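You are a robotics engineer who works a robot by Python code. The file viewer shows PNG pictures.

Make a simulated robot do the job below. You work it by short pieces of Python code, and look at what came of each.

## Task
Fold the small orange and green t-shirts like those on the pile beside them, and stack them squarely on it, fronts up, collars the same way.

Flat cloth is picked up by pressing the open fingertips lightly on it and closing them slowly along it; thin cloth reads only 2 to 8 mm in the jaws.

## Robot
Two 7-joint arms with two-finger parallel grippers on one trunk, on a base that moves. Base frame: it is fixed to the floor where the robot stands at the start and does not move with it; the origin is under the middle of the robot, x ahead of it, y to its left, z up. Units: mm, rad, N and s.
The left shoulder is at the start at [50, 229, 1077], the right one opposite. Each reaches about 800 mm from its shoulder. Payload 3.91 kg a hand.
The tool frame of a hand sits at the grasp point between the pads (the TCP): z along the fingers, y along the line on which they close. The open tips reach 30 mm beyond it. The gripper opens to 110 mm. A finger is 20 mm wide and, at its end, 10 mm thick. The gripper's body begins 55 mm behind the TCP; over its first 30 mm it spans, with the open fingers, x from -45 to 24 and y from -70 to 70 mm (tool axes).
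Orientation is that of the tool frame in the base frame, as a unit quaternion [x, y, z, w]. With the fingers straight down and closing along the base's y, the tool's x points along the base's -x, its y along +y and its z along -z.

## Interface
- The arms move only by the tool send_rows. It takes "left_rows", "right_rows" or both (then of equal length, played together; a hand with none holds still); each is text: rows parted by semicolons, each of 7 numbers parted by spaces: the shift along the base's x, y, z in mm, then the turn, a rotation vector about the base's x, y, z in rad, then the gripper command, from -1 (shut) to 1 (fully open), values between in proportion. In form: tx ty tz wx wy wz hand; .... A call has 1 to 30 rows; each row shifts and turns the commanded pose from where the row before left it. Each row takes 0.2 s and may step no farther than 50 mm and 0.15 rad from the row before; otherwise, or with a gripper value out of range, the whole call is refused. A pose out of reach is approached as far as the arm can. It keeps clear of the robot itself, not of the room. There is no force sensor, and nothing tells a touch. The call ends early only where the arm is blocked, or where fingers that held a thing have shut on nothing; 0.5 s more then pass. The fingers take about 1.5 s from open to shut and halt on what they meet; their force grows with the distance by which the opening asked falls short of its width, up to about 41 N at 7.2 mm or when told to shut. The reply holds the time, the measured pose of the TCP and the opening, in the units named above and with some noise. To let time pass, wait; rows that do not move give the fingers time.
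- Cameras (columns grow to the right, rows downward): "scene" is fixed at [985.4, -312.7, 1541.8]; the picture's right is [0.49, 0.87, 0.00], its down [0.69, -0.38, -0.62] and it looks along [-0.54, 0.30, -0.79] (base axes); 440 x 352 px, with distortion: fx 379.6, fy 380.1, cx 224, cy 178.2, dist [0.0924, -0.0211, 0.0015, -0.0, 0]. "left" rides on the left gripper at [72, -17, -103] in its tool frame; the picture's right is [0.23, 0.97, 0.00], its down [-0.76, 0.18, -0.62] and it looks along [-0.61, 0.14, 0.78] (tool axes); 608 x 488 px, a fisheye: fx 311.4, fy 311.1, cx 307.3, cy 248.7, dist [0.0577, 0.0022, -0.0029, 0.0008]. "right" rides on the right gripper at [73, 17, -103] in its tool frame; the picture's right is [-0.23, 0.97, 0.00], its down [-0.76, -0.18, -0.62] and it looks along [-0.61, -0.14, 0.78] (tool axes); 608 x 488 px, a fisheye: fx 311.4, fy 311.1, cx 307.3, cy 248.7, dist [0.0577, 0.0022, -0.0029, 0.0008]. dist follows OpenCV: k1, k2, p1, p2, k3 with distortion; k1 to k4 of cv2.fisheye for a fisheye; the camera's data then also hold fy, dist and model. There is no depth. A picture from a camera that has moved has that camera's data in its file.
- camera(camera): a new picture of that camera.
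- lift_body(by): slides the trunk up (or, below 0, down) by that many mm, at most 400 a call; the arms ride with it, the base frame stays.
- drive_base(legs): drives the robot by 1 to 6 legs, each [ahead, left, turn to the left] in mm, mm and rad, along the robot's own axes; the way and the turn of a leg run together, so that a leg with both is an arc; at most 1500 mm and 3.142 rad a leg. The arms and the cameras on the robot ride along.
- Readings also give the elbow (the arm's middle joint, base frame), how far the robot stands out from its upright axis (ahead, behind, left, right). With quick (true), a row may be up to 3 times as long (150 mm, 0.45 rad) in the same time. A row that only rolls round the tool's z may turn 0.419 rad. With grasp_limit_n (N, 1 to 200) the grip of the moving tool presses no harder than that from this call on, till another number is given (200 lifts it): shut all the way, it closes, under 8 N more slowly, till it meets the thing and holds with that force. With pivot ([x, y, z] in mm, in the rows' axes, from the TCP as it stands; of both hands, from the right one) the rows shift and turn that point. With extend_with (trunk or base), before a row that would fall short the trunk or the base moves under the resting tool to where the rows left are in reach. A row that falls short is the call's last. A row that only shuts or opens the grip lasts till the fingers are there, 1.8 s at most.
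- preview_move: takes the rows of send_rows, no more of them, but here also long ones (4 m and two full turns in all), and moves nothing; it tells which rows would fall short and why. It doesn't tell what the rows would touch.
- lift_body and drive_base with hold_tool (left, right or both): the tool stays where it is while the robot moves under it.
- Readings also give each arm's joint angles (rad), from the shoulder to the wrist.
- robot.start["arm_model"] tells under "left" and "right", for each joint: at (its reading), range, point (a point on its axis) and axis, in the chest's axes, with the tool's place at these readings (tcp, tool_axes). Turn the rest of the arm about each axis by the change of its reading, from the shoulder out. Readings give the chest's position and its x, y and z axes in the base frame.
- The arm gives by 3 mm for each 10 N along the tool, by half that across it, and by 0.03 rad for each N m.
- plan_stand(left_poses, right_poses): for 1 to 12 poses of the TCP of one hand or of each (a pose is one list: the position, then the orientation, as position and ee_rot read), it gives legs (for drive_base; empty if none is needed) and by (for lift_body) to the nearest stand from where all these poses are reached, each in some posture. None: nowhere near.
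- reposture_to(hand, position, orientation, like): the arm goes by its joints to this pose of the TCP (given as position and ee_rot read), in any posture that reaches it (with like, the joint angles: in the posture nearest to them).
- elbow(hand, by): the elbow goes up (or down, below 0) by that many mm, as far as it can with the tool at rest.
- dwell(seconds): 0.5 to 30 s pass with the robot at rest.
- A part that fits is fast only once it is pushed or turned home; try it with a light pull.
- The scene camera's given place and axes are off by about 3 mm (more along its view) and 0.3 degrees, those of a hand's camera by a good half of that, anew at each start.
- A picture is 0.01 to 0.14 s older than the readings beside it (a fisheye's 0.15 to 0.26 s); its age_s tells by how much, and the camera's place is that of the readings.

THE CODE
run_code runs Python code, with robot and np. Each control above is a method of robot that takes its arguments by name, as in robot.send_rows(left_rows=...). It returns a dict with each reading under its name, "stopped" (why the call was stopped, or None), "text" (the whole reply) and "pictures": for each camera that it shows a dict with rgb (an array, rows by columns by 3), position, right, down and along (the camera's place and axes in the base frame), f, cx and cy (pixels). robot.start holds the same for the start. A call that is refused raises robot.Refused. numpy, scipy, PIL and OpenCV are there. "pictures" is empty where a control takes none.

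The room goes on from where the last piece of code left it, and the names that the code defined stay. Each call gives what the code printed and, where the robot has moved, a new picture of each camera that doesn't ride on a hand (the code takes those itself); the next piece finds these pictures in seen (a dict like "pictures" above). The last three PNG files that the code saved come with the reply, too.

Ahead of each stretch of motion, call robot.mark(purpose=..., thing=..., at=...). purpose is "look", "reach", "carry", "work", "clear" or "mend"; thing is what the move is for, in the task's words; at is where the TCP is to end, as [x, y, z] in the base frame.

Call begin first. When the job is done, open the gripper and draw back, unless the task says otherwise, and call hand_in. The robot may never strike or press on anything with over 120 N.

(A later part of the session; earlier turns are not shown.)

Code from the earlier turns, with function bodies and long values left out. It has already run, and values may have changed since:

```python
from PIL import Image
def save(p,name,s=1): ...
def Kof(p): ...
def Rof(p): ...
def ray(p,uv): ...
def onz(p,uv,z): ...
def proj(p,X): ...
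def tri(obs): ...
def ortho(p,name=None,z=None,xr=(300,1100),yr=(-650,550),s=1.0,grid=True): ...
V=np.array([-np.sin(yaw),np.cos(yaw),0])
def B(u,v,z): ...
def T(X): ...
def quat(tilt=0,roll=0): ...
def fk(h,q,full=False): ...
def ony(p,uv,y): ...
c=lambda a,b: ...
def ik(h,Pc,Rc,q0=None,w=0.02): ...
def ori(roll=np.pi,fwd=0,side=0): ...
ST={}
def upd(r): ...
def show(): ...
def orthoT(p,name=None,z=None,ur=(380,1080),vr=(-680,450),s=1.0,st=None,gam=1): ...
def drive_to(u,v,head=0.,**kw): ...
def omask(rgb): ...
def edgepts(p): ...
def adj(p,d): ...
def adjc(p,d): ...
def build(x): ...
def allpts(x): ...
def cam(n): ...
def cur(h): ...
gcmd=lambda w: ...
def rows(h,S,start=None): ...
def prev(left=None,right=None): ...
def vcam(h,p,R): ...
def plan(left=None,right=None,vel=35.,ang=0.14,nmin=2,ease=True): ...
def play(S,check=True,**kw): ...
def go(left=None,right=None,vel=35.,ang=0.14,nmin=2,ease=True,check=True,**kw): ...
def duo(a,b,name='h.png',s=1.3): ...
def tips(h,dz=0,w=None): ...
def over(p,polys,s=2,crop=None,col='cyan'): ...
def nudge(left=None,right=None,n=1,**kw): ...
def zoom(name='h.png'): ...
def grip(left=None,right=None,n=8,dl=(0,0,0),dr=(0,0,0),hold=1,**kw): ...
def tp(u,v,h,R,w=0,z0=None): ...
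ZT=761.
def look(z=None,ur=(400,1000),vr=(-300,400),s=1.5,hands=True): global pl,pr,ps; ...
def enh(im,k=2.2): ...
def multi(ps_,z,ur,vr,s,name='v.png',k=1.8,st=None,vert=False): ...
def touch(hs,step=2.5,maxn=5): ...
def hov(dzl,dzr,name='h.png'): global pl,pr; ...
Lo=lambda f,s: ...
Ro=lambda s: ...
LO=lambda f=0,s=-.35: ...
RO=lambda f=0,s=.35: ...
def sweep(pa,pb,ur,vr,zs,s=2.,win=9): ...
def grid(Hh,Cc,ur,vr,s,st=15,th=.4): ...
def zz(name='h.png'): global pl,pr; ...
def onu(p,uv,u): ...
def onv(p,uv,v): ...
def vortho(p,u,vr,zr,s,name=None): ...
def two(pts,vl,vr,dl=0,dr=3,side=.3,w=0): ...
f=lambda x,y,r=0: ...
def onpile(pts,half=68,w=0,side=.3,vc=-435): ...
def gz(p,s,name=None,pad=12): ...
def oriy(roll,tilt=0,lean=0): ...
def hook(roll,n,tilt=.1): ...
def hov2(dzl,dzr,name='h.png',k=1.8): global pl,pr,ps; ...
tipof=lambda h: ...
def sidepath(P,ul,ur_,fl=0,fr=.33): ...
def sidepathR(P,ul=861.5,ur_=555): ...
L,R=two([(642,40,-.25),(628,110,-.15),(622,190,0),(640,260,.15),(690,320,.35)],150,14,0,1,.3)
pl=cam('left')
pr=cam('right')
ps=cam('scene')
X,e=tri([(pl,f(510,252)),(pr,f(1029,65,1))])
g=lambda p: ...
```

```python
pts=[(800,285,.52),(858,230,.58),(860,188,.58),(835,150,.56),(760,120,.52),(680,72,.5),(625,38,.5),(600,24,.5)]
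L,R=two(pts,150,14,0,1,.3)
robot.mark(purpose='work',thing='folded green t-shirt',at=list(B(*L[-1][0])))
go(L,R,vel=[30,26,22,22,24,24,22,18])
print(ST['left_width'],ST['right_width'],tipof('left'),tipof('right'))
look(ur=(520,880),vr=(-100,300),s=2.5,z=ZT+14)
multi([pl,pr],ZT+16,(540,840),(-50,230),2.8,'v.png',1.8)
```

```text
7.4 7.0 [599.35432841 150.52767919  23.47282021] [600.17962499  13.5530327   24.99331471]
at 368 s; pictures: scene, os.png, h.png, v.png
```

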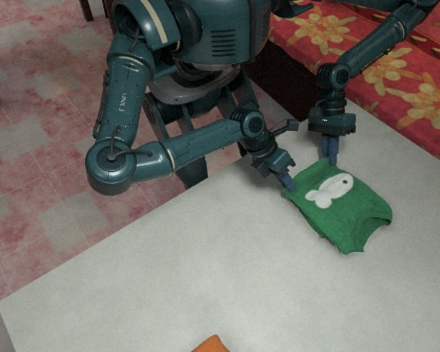

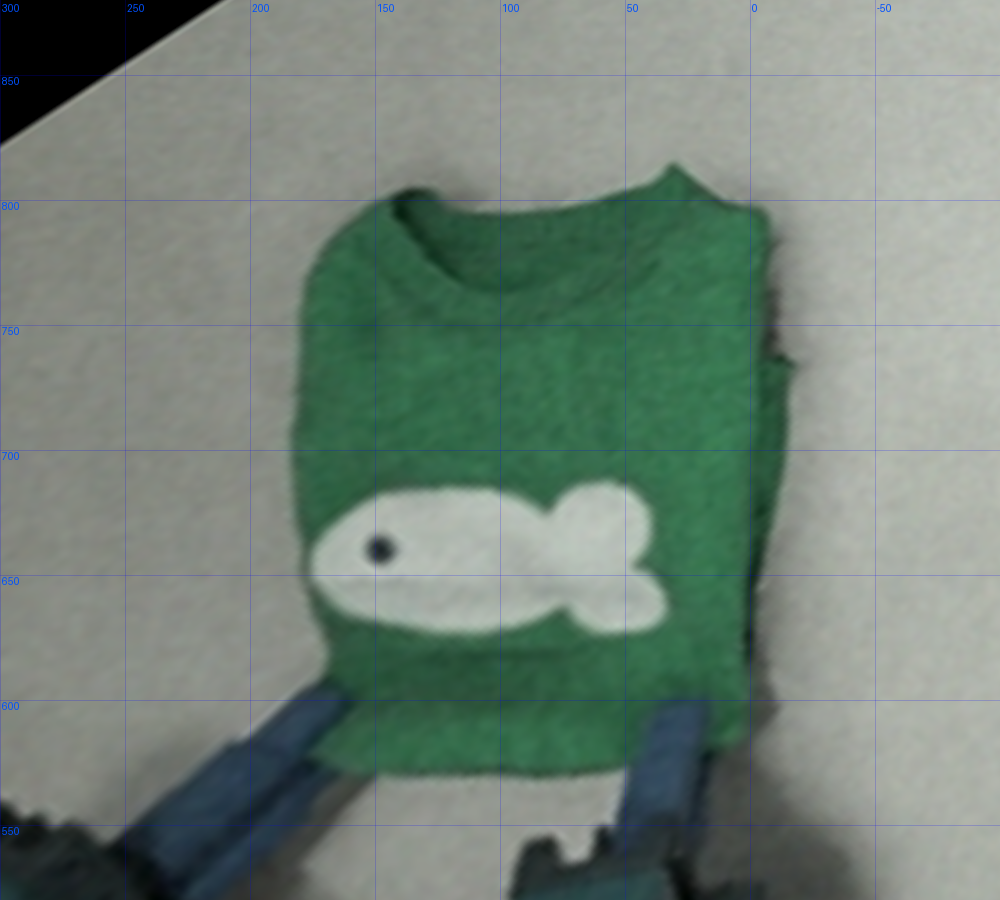

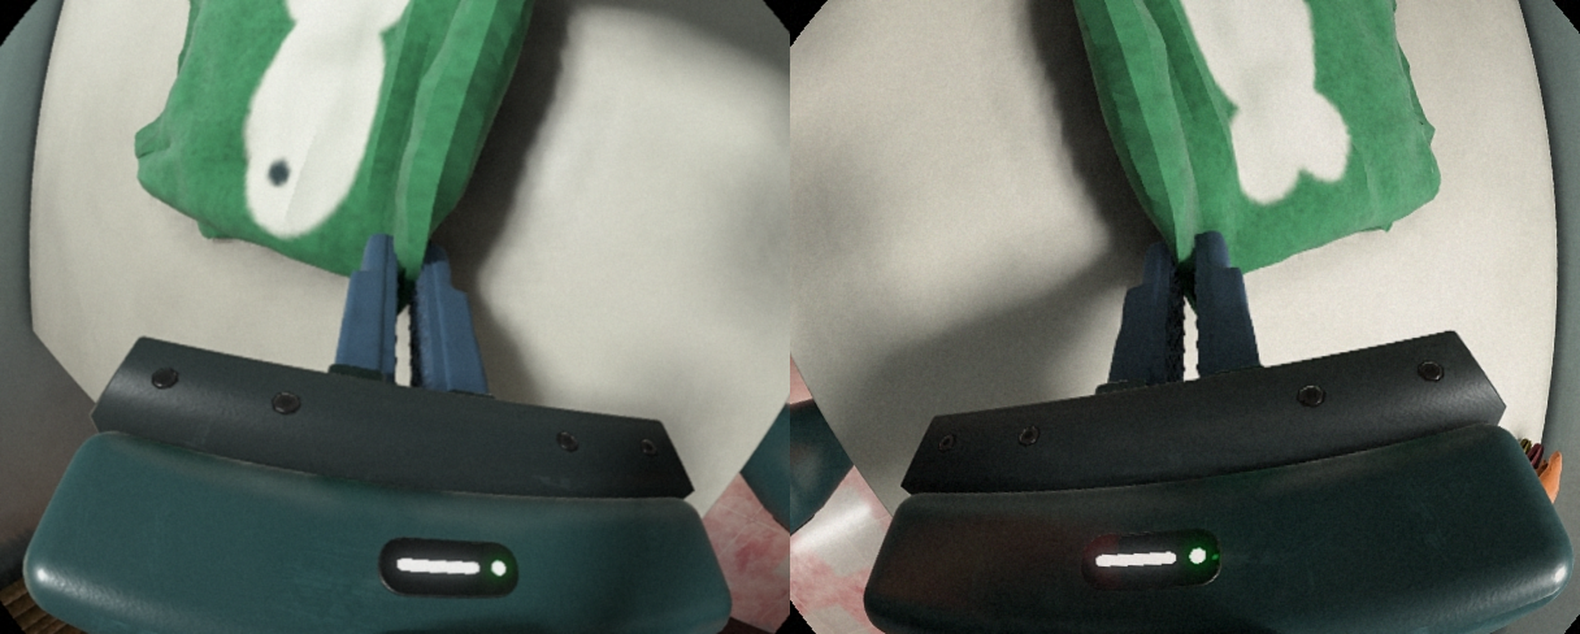

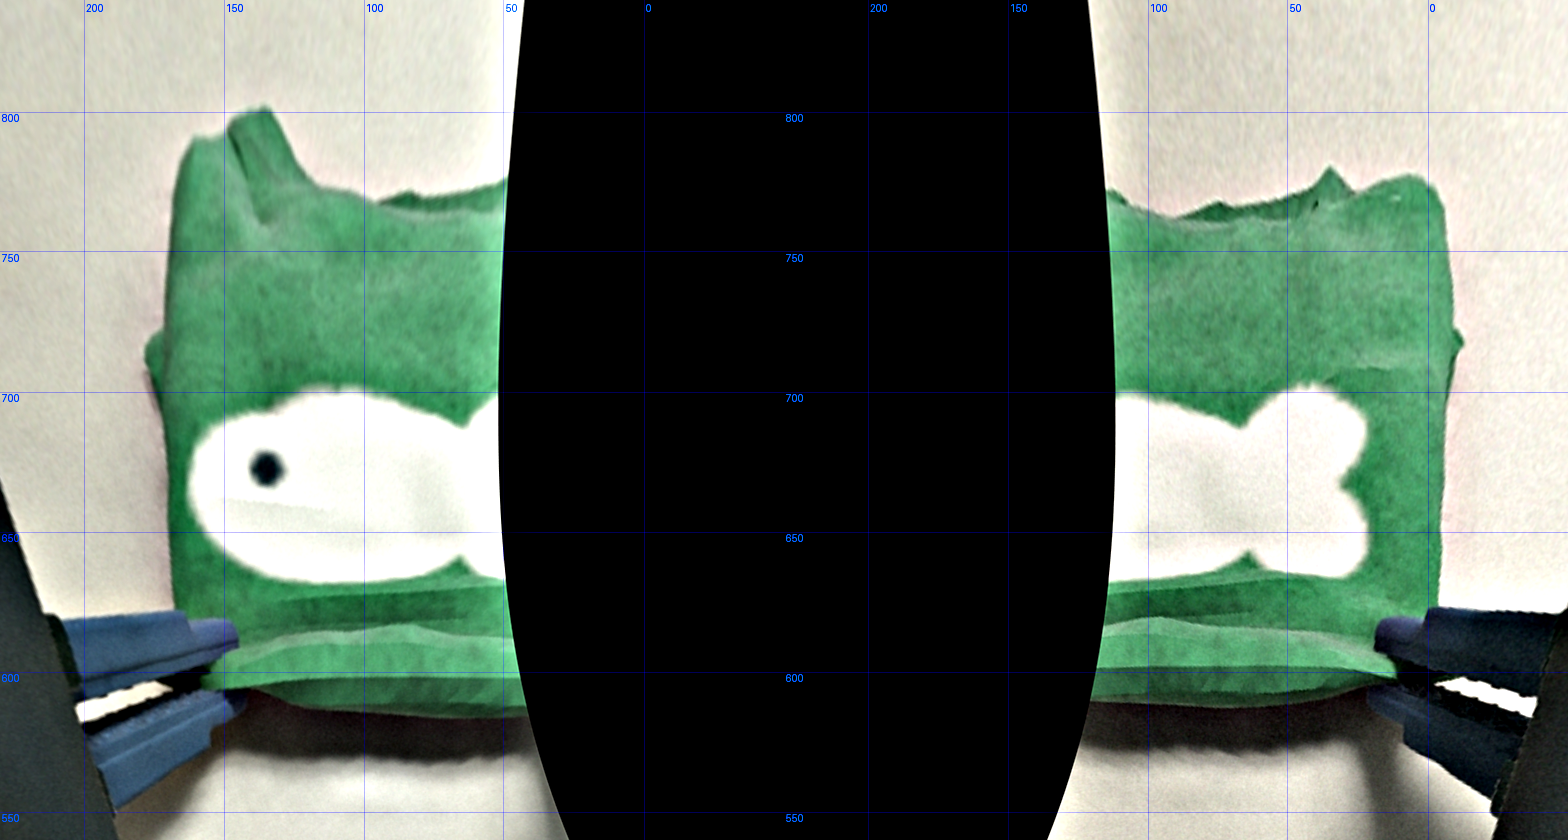

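```python
L=[];R=[]
for u,h,fw,w in [(598,22,.46,20),(592,25,.36,38),(583,30,.25,52)]:
    l,r=two([(u,h,fw)],150,14,0,1,.3,w);L+=l;R+=r
robot.mark(purpose='mend',thing='folded green t-shirt crease',at=list(B(*L[-1][0])))
go(L,R,vel=[1.5,3.5,5])
print(tipof('left'),tipof('right'))
look(ur=(520,880),vr=(-100,300),s=2.5,z=ZT+14)
hov2(-19,-19,'g.png')
multi([pl,pr],ZT+16,(540,840),(-50,230),2.8,'h.png',1.8)
```

```text
[583.72020443 150.39205383  30.2349914 ] [582.51395533  15.20236122  31.4497758 ]
at 370 s; pictures: scene, os.png, g.png, h.png
```

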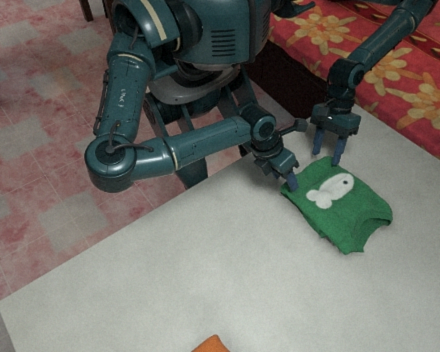

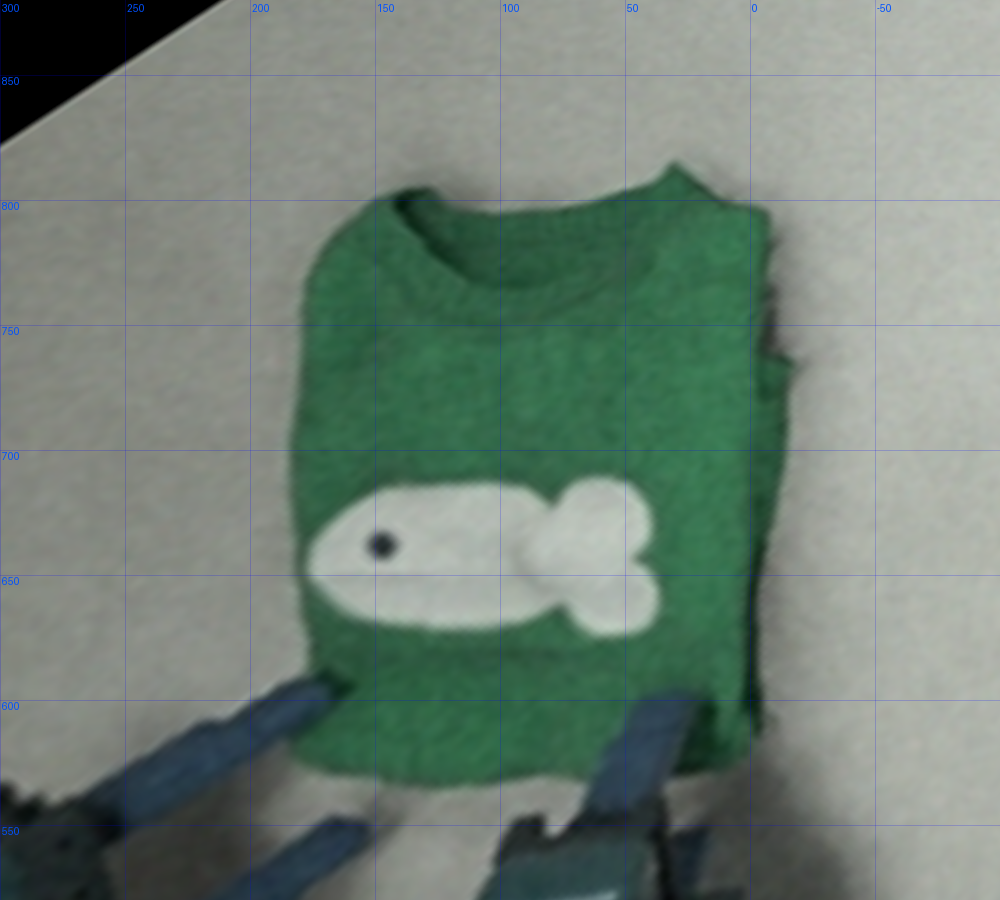

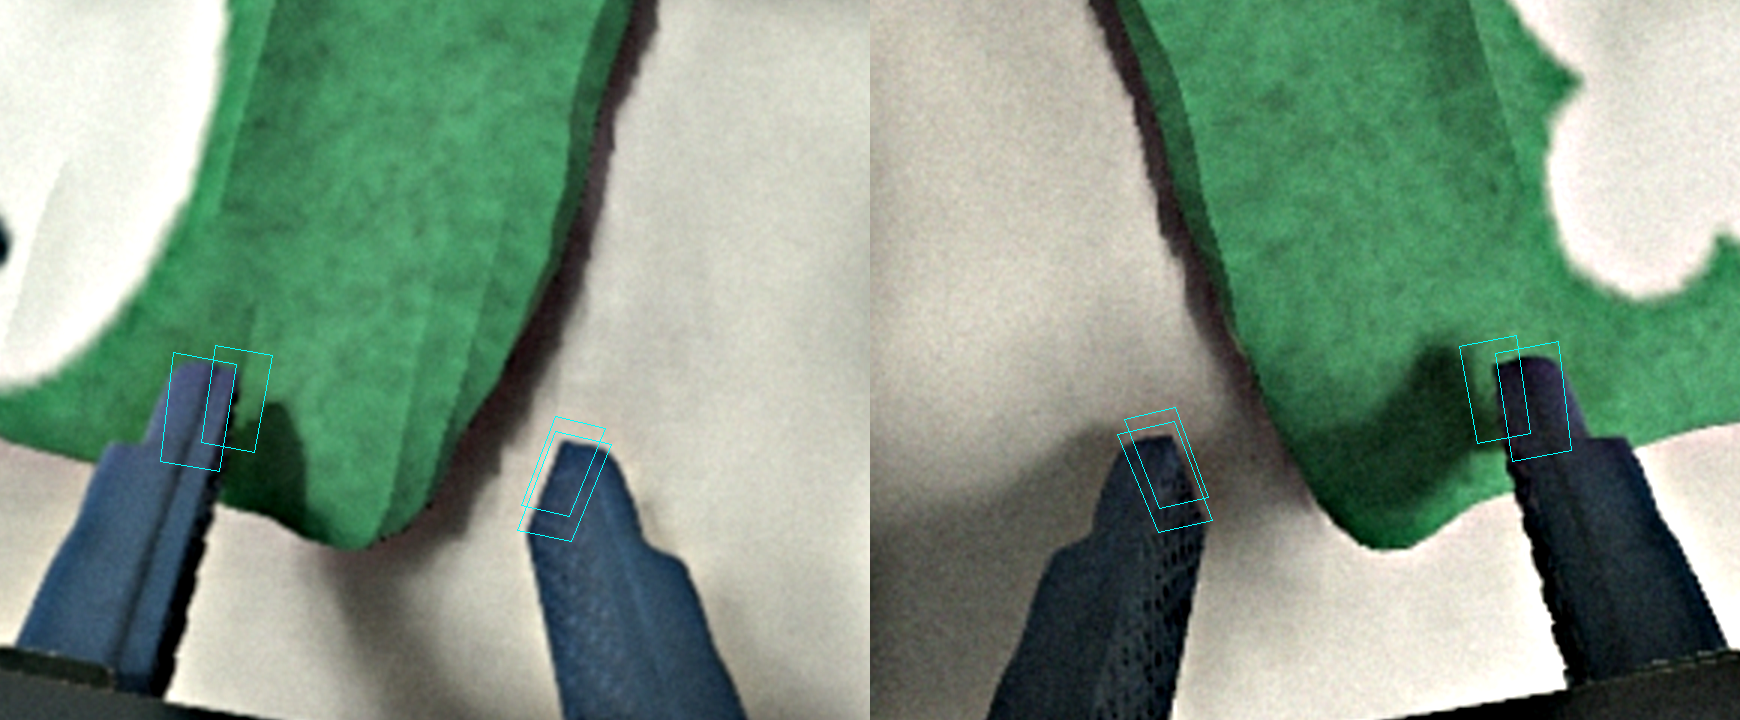

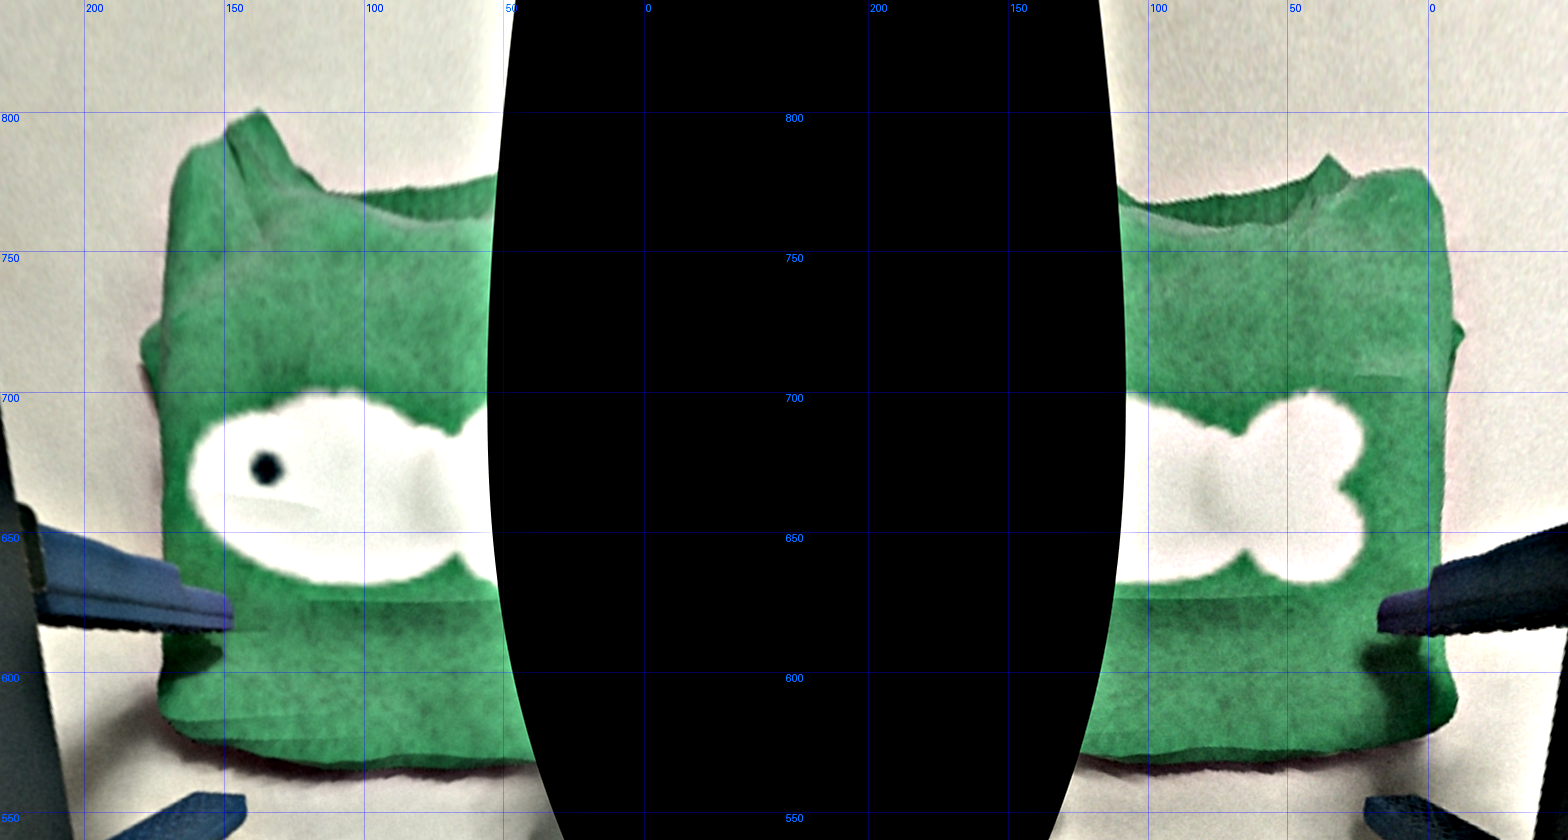

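```python
go([tp(585,150,13,LO(.25,-.3),52)],[tp(585,14,14,RO(.25,.3),52)],vel=9)
print(tipof('left'),tipof('right'))
lag=touch(['left','right'],2.5)
print(tipof('left'),tipof('right'),lag)
hov2(0,0,'g.png')
r=grip(0,0,n=9,dl=(19.5,0,1.5+lag['left']),dr=(19.5,0,1.5+lag['right']))
print(ST['left_width'],ST['right_width'],tipof('left'),tipof('right'))
look(ur=(520,880),vr=(-100,300),s=2.5,z=ZT+14)
```

```text
[584.84251828 150.14852798  12.63591565] [585.17990616  13.39606496  13.7497758 ]
{'left': (799.5, 0.6), 'right': (800.3, 0.3)}
{'left': (797.7, 1.3), 'right': (797.8, 0.3)}
{'left': (797.7, 1.3), 'right': (796.9, 1.9)}
[584.65916036 150.27651186   8.93591565] [585.17614441  13.50060303   8.16824566] {'left': 1.3000000000000682, 'right': 1.8999999999999773}
7.7 7.3 [603.76271099 149.59507694  10.83591565] [604.13389001  13.35961378  10.28986969]
at 375 s; pictures: scene, g.png, os.png, h.png
```

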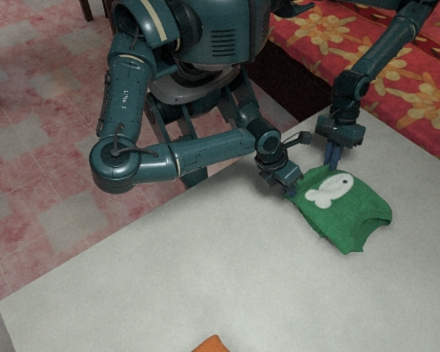

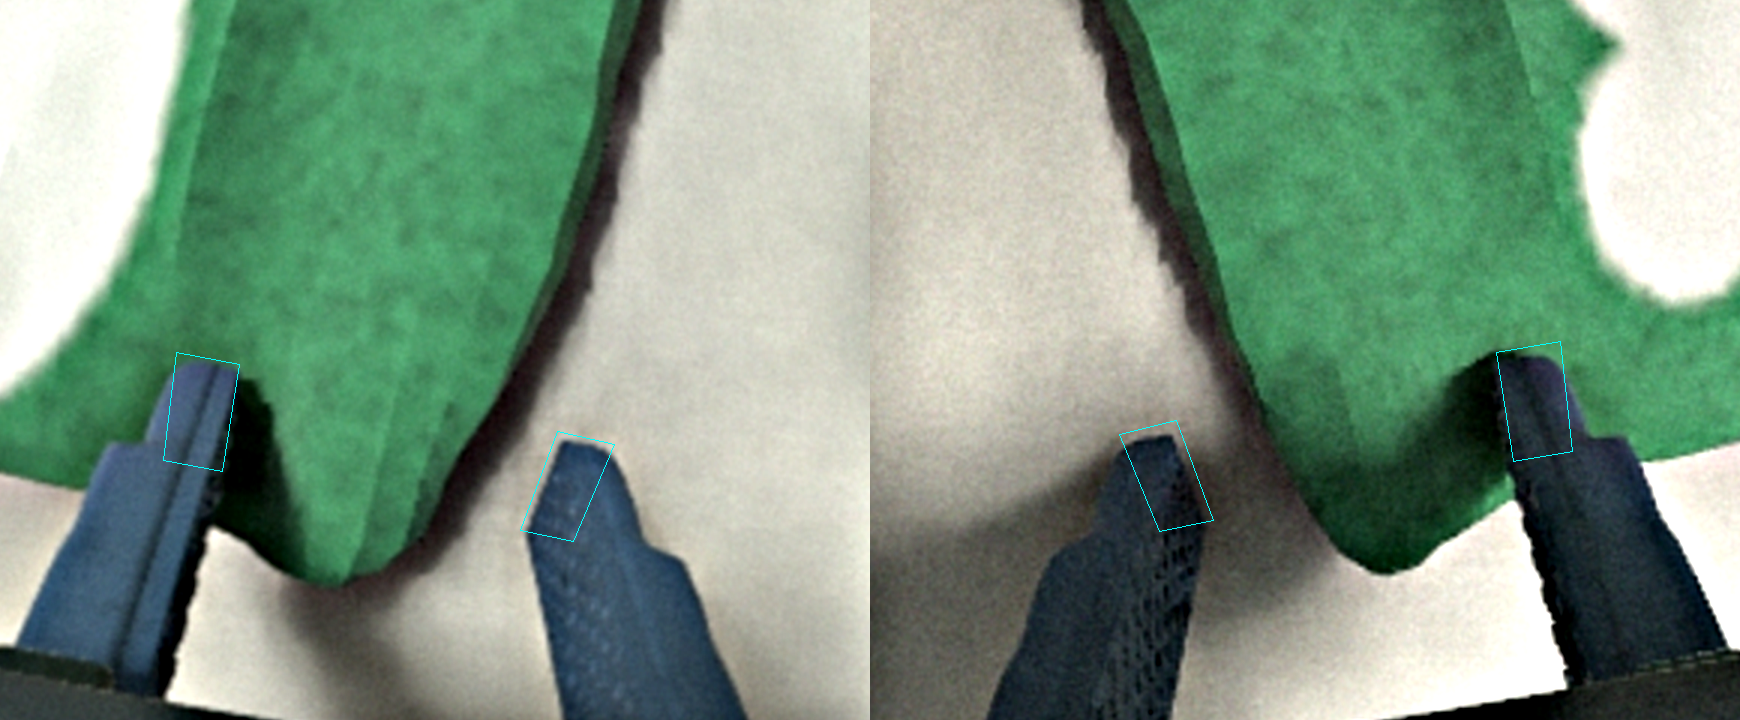

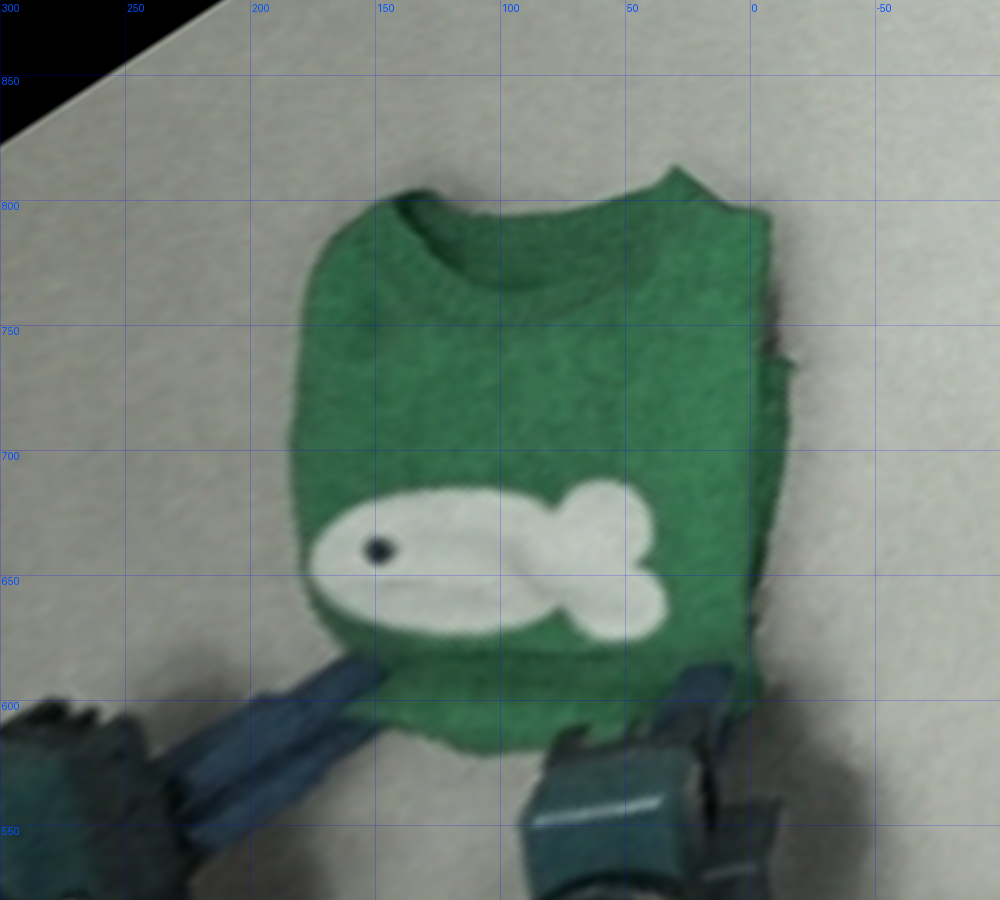

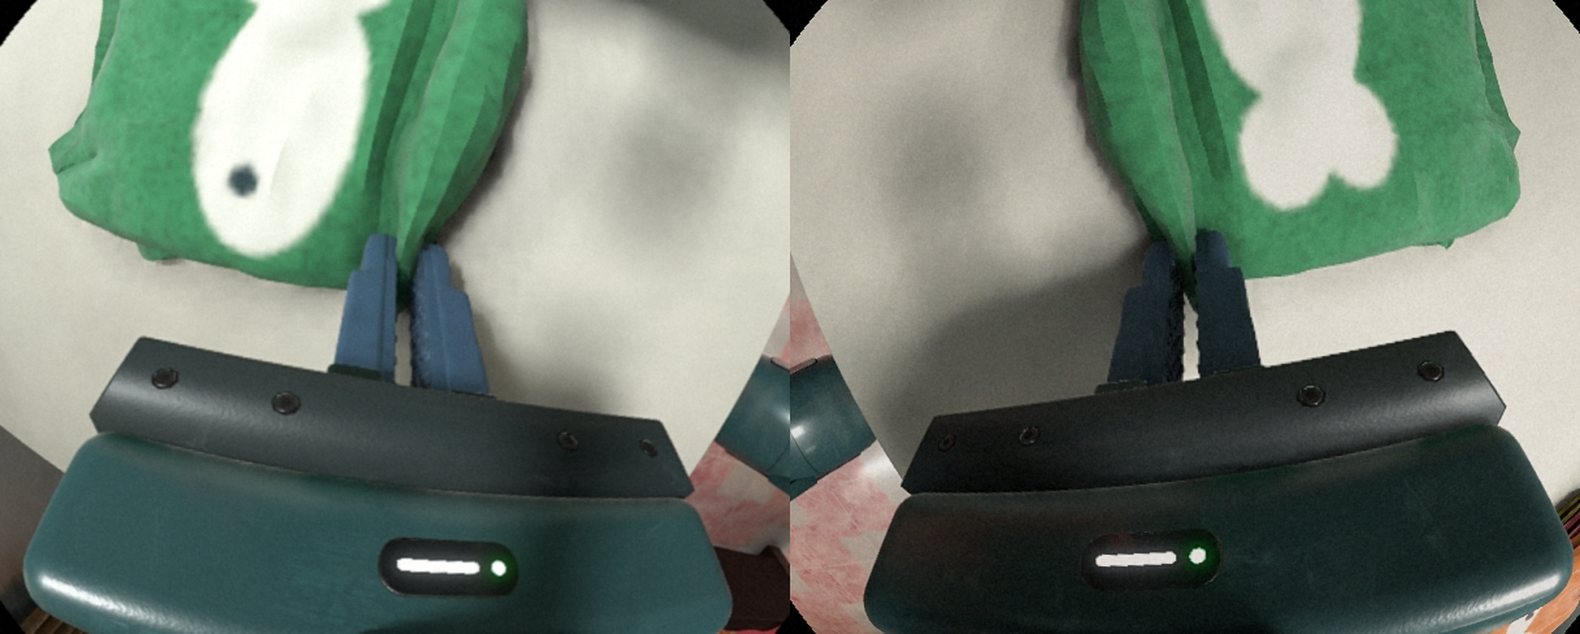

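```python
L,R=two([(607,42,.28),(630,115,.35),(675,200,.42),(712,275,.48),(730,342,.52)],150,14,0,1,.3)
robot.mark(purpose='carry',thing='folded green t-shirt',at=list(B(*L[-1][0])))
go(L,R,vel=[16,22,24,26,26])
print(ST['left_width'],ST['right_width'],tipof('left'),tipof('right'))
pl=cam('left');pr=cam('right');duo(pl,pr);ps=cam('scene')
Image.fromarray(enh(np.array(Image.fromarray(ps['rgb']).crop((260,40,440,260)).resize((900,1100),Image.LANCZOS)),1.5)).save('s.png')
```

```text
7.3 7.2 [729.64187019 149.81585619 341.88631767] [730.25322296  13.79715615 343.20555451]
at 379 s; pictures: scene, h.png, s.png
```

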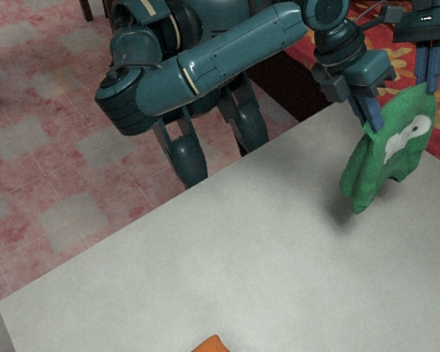

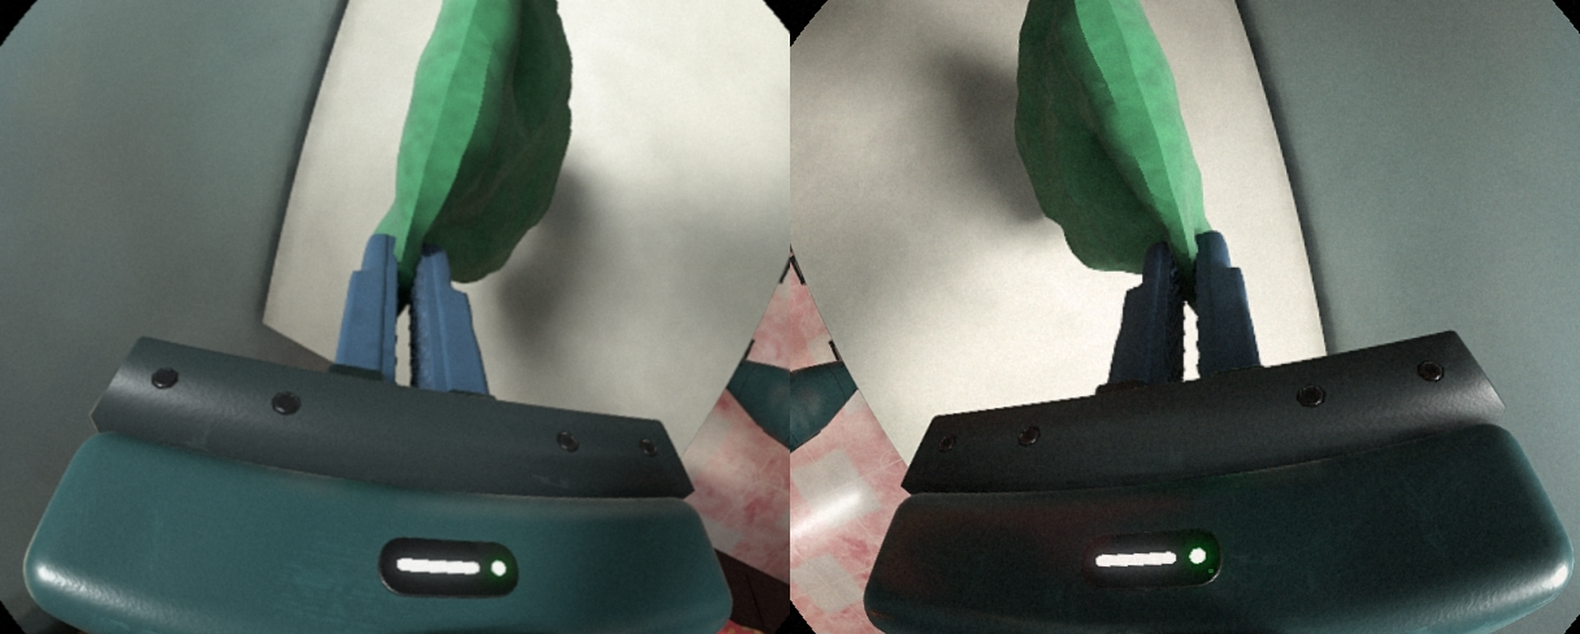

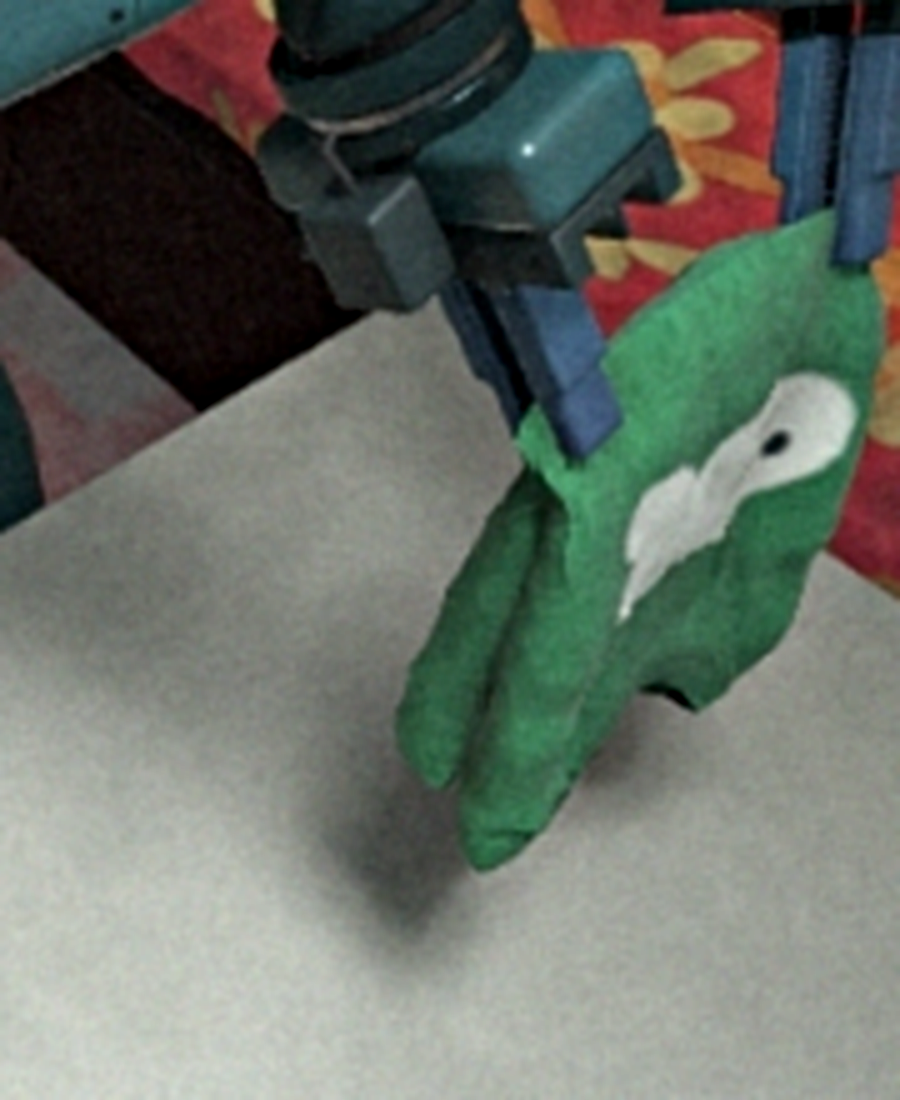

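```python
X,e=tri([(pl,f(570,135)),(pr,f(1016,135,1))]);print('hem mid',T(X)-[0,0,ZT],e)
X,e=tri([(ps,np.array([339.5,184.])),(pr,f(1066,240,1))]);print('R hem',T(X)-[0,0,ZT],e)
def onv(p,uv,v):
    d=ray(p,uv);o=np.array(p['position']);return T(o+d*((v-o@V)/(d@V))[:,None])-[0,0,ZT]
print('Rshoulder',onv(ps,[np.array([356.5,213.5])],0),'Lneck',onv(ps,[np.array([398.5,181.5])],135),'Rhem',onv(ps,[np.array([347.5,197.])],-5))
robot.mark(purpose='carry',thing='folded green t-shirt',at=list(B(790,-258,1130)))
r=drive_to(250,-320);print(r['stopped'],T(np.r_[ST['robot x, y, heading'][:2],0]),ST['robot x, y, heading'],tipof('left'),tipof('right'),ST['left_width'],ST['right_width'])
L,R=onpile([(900,335,.68)])
print(prev(L,R))
pl=cam('left');pr=cam('right');duo(pl,pr)
```

```text
hem mid [689.16617183  81.5056098  306.5411311 ] [array([1.8, 0.6]), array([ 1.8, -0.7])]
R hem [709.32109957  23.21596798 156.158448  ] [array([0.1, 0. ]), array([-0.1,  0.1])]
Rshoulder [[7.75216650e+02 2.65596732e-14 1.48741161e+02]] Lneck [[773.50456058 135.         142.33477557]] Rhem [[747.49010823  -5.         177.71349414]]
None [ 245.22865016 -320.00424863    0.        ] [289.1, -281.0, 0.145] [ 791.94477226 -257.55005843  341.08631767] [ 791.96156945 -393.60150857  342.20656446] 7.3 7.2
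every row is in reach
at 384 s; pictures: scene, h.png
```

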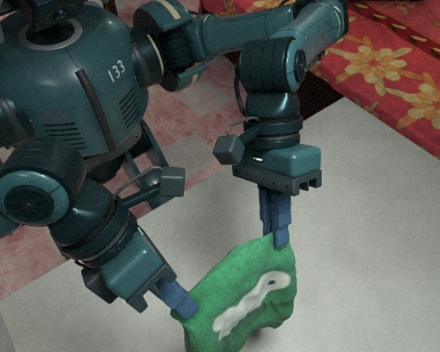

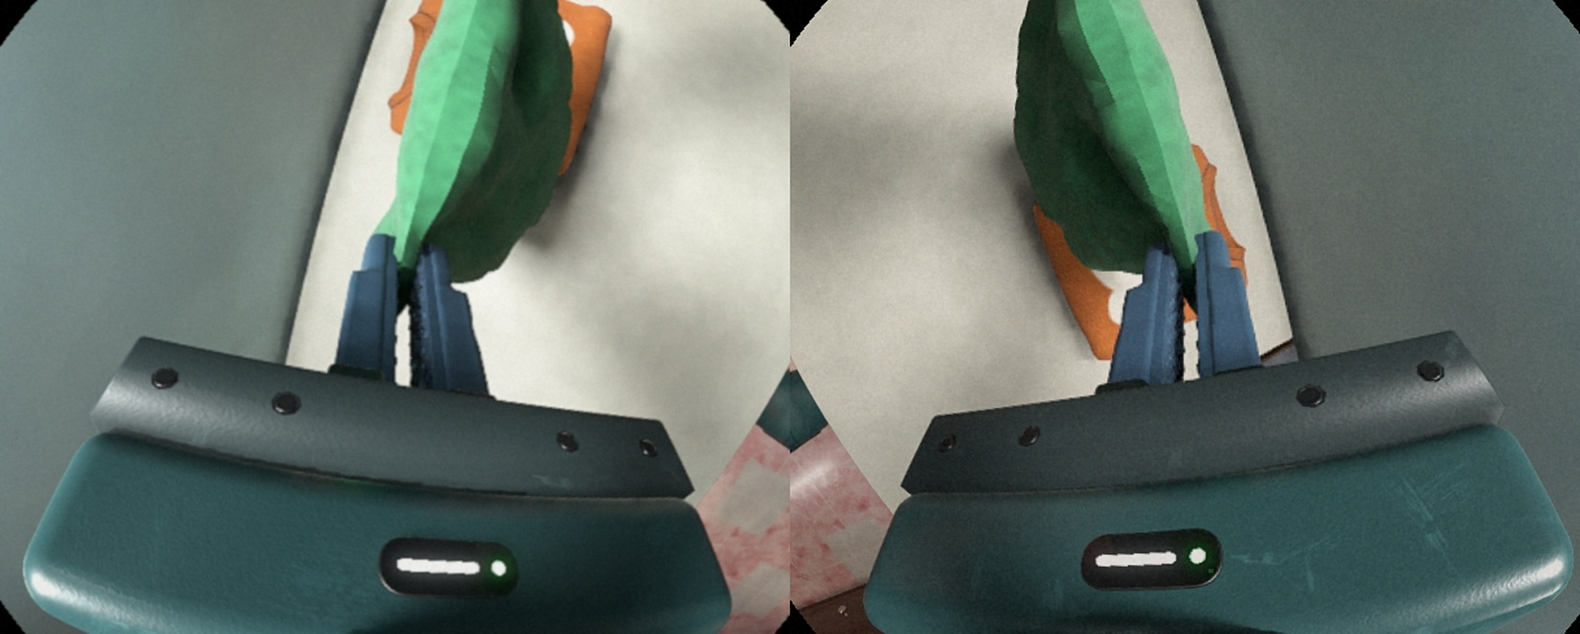

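```python
L,R=onpile([(880,335,.64),(945,305,.7),(960,280,.7)])
L2,R2=onpile([(963,258,.7),(960,235,.7),(932,205,.7),(875,153,.7),(824,106,.68),(801,84,.66),(793,78,.66)])
print(prev(L+L2,R+R2))
robot.mark(purpose='carry',thing='folded green t-shirt',at=list(B(*L[-1][0])))
go(L,R,vel=[26,22,14])
print(ST['left_width'],ST['right_width'],tipof('left'),tipof('right'))
pl=cam('left');pr=cam('right');duo(pl,pr)
multi([pl,pr],ZT+56,(720,1060),(-580,-280),2.6,'v.png',1.5)
```

```text
every row is in reach
7.3 7.0 [ 955.76370363 -358.18566343  279.88360581] [ 962.62001851 -494.8685878   281.09381199]
at 388 s; pictures: scene, h.png, v.png
```

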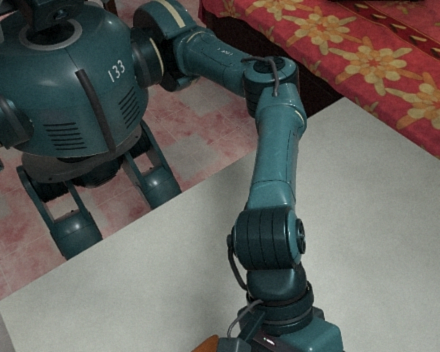

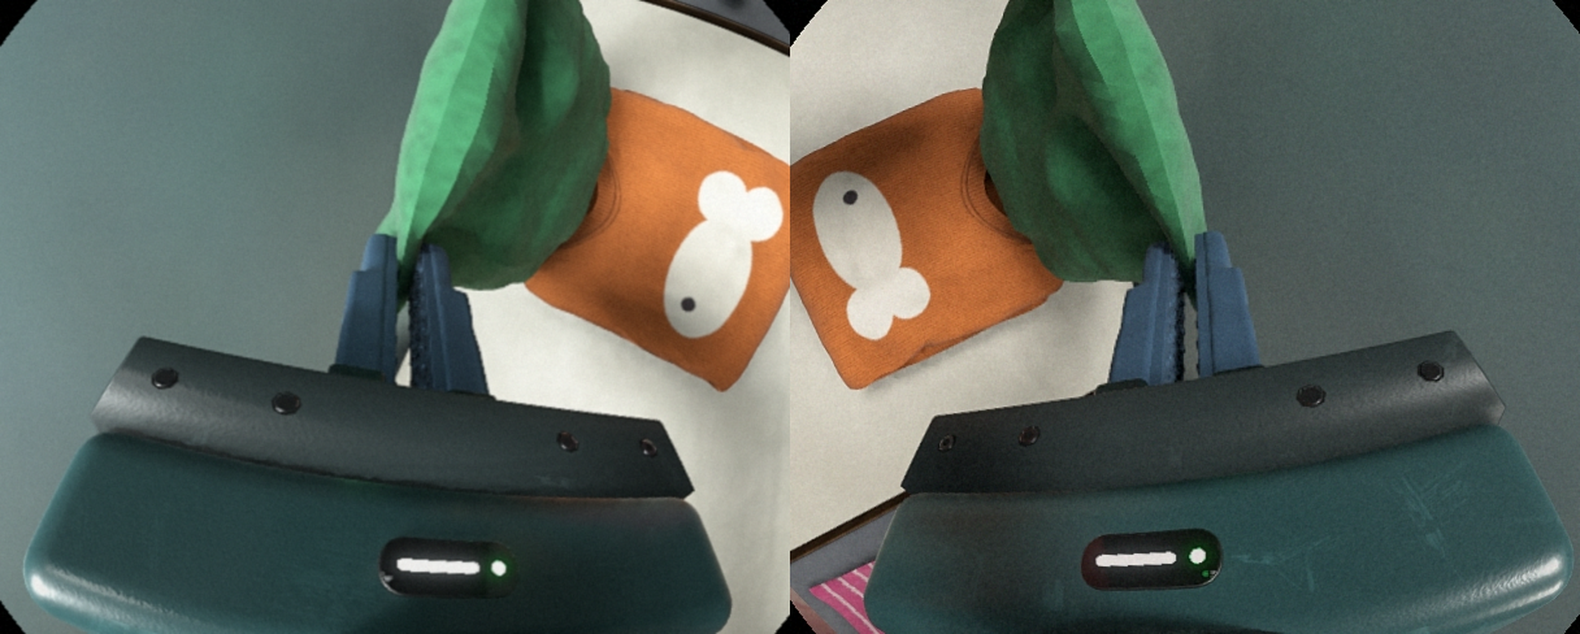

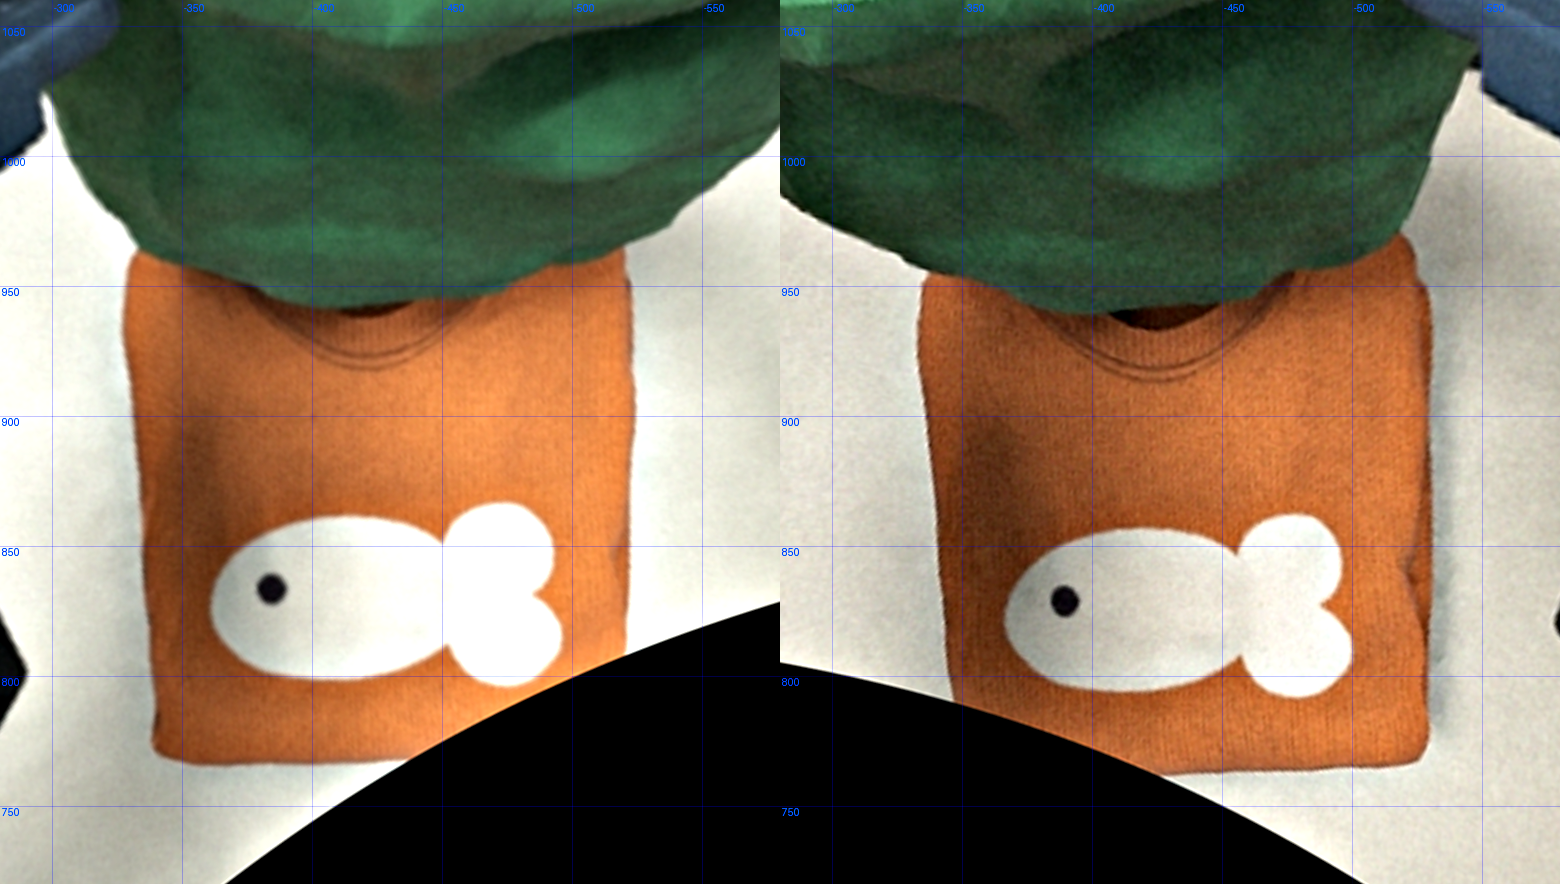

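```python
L,R=onpile([(972,256,.72),(967,226,.72),(936,199,.72),(873,149,.7),(822,106,.68),(803,88,.66)])
robot.mark(purpose='carry',thing='folded green t-shirt',at=list(B(*L[-1][0])))
go(L,R,vel=[12,14,18,20,18,12])
print(ST['left_width'],ST['right_width'],tipof('left'),tipof('right'))
pl=cam('left');pr=cam('right');duo(pl,pr)
multi([pl,pr],ZT+72,(720,1060),(-580,-280),2.6,'v.png',1.5)
```

```text
7.3 7.0 [ 800.3771078  -365.94576547   88.26180864] [ 805.99500468 -501.68885541   87.14398191]
at 393 s; pictures: scene, h.png, v.png
```

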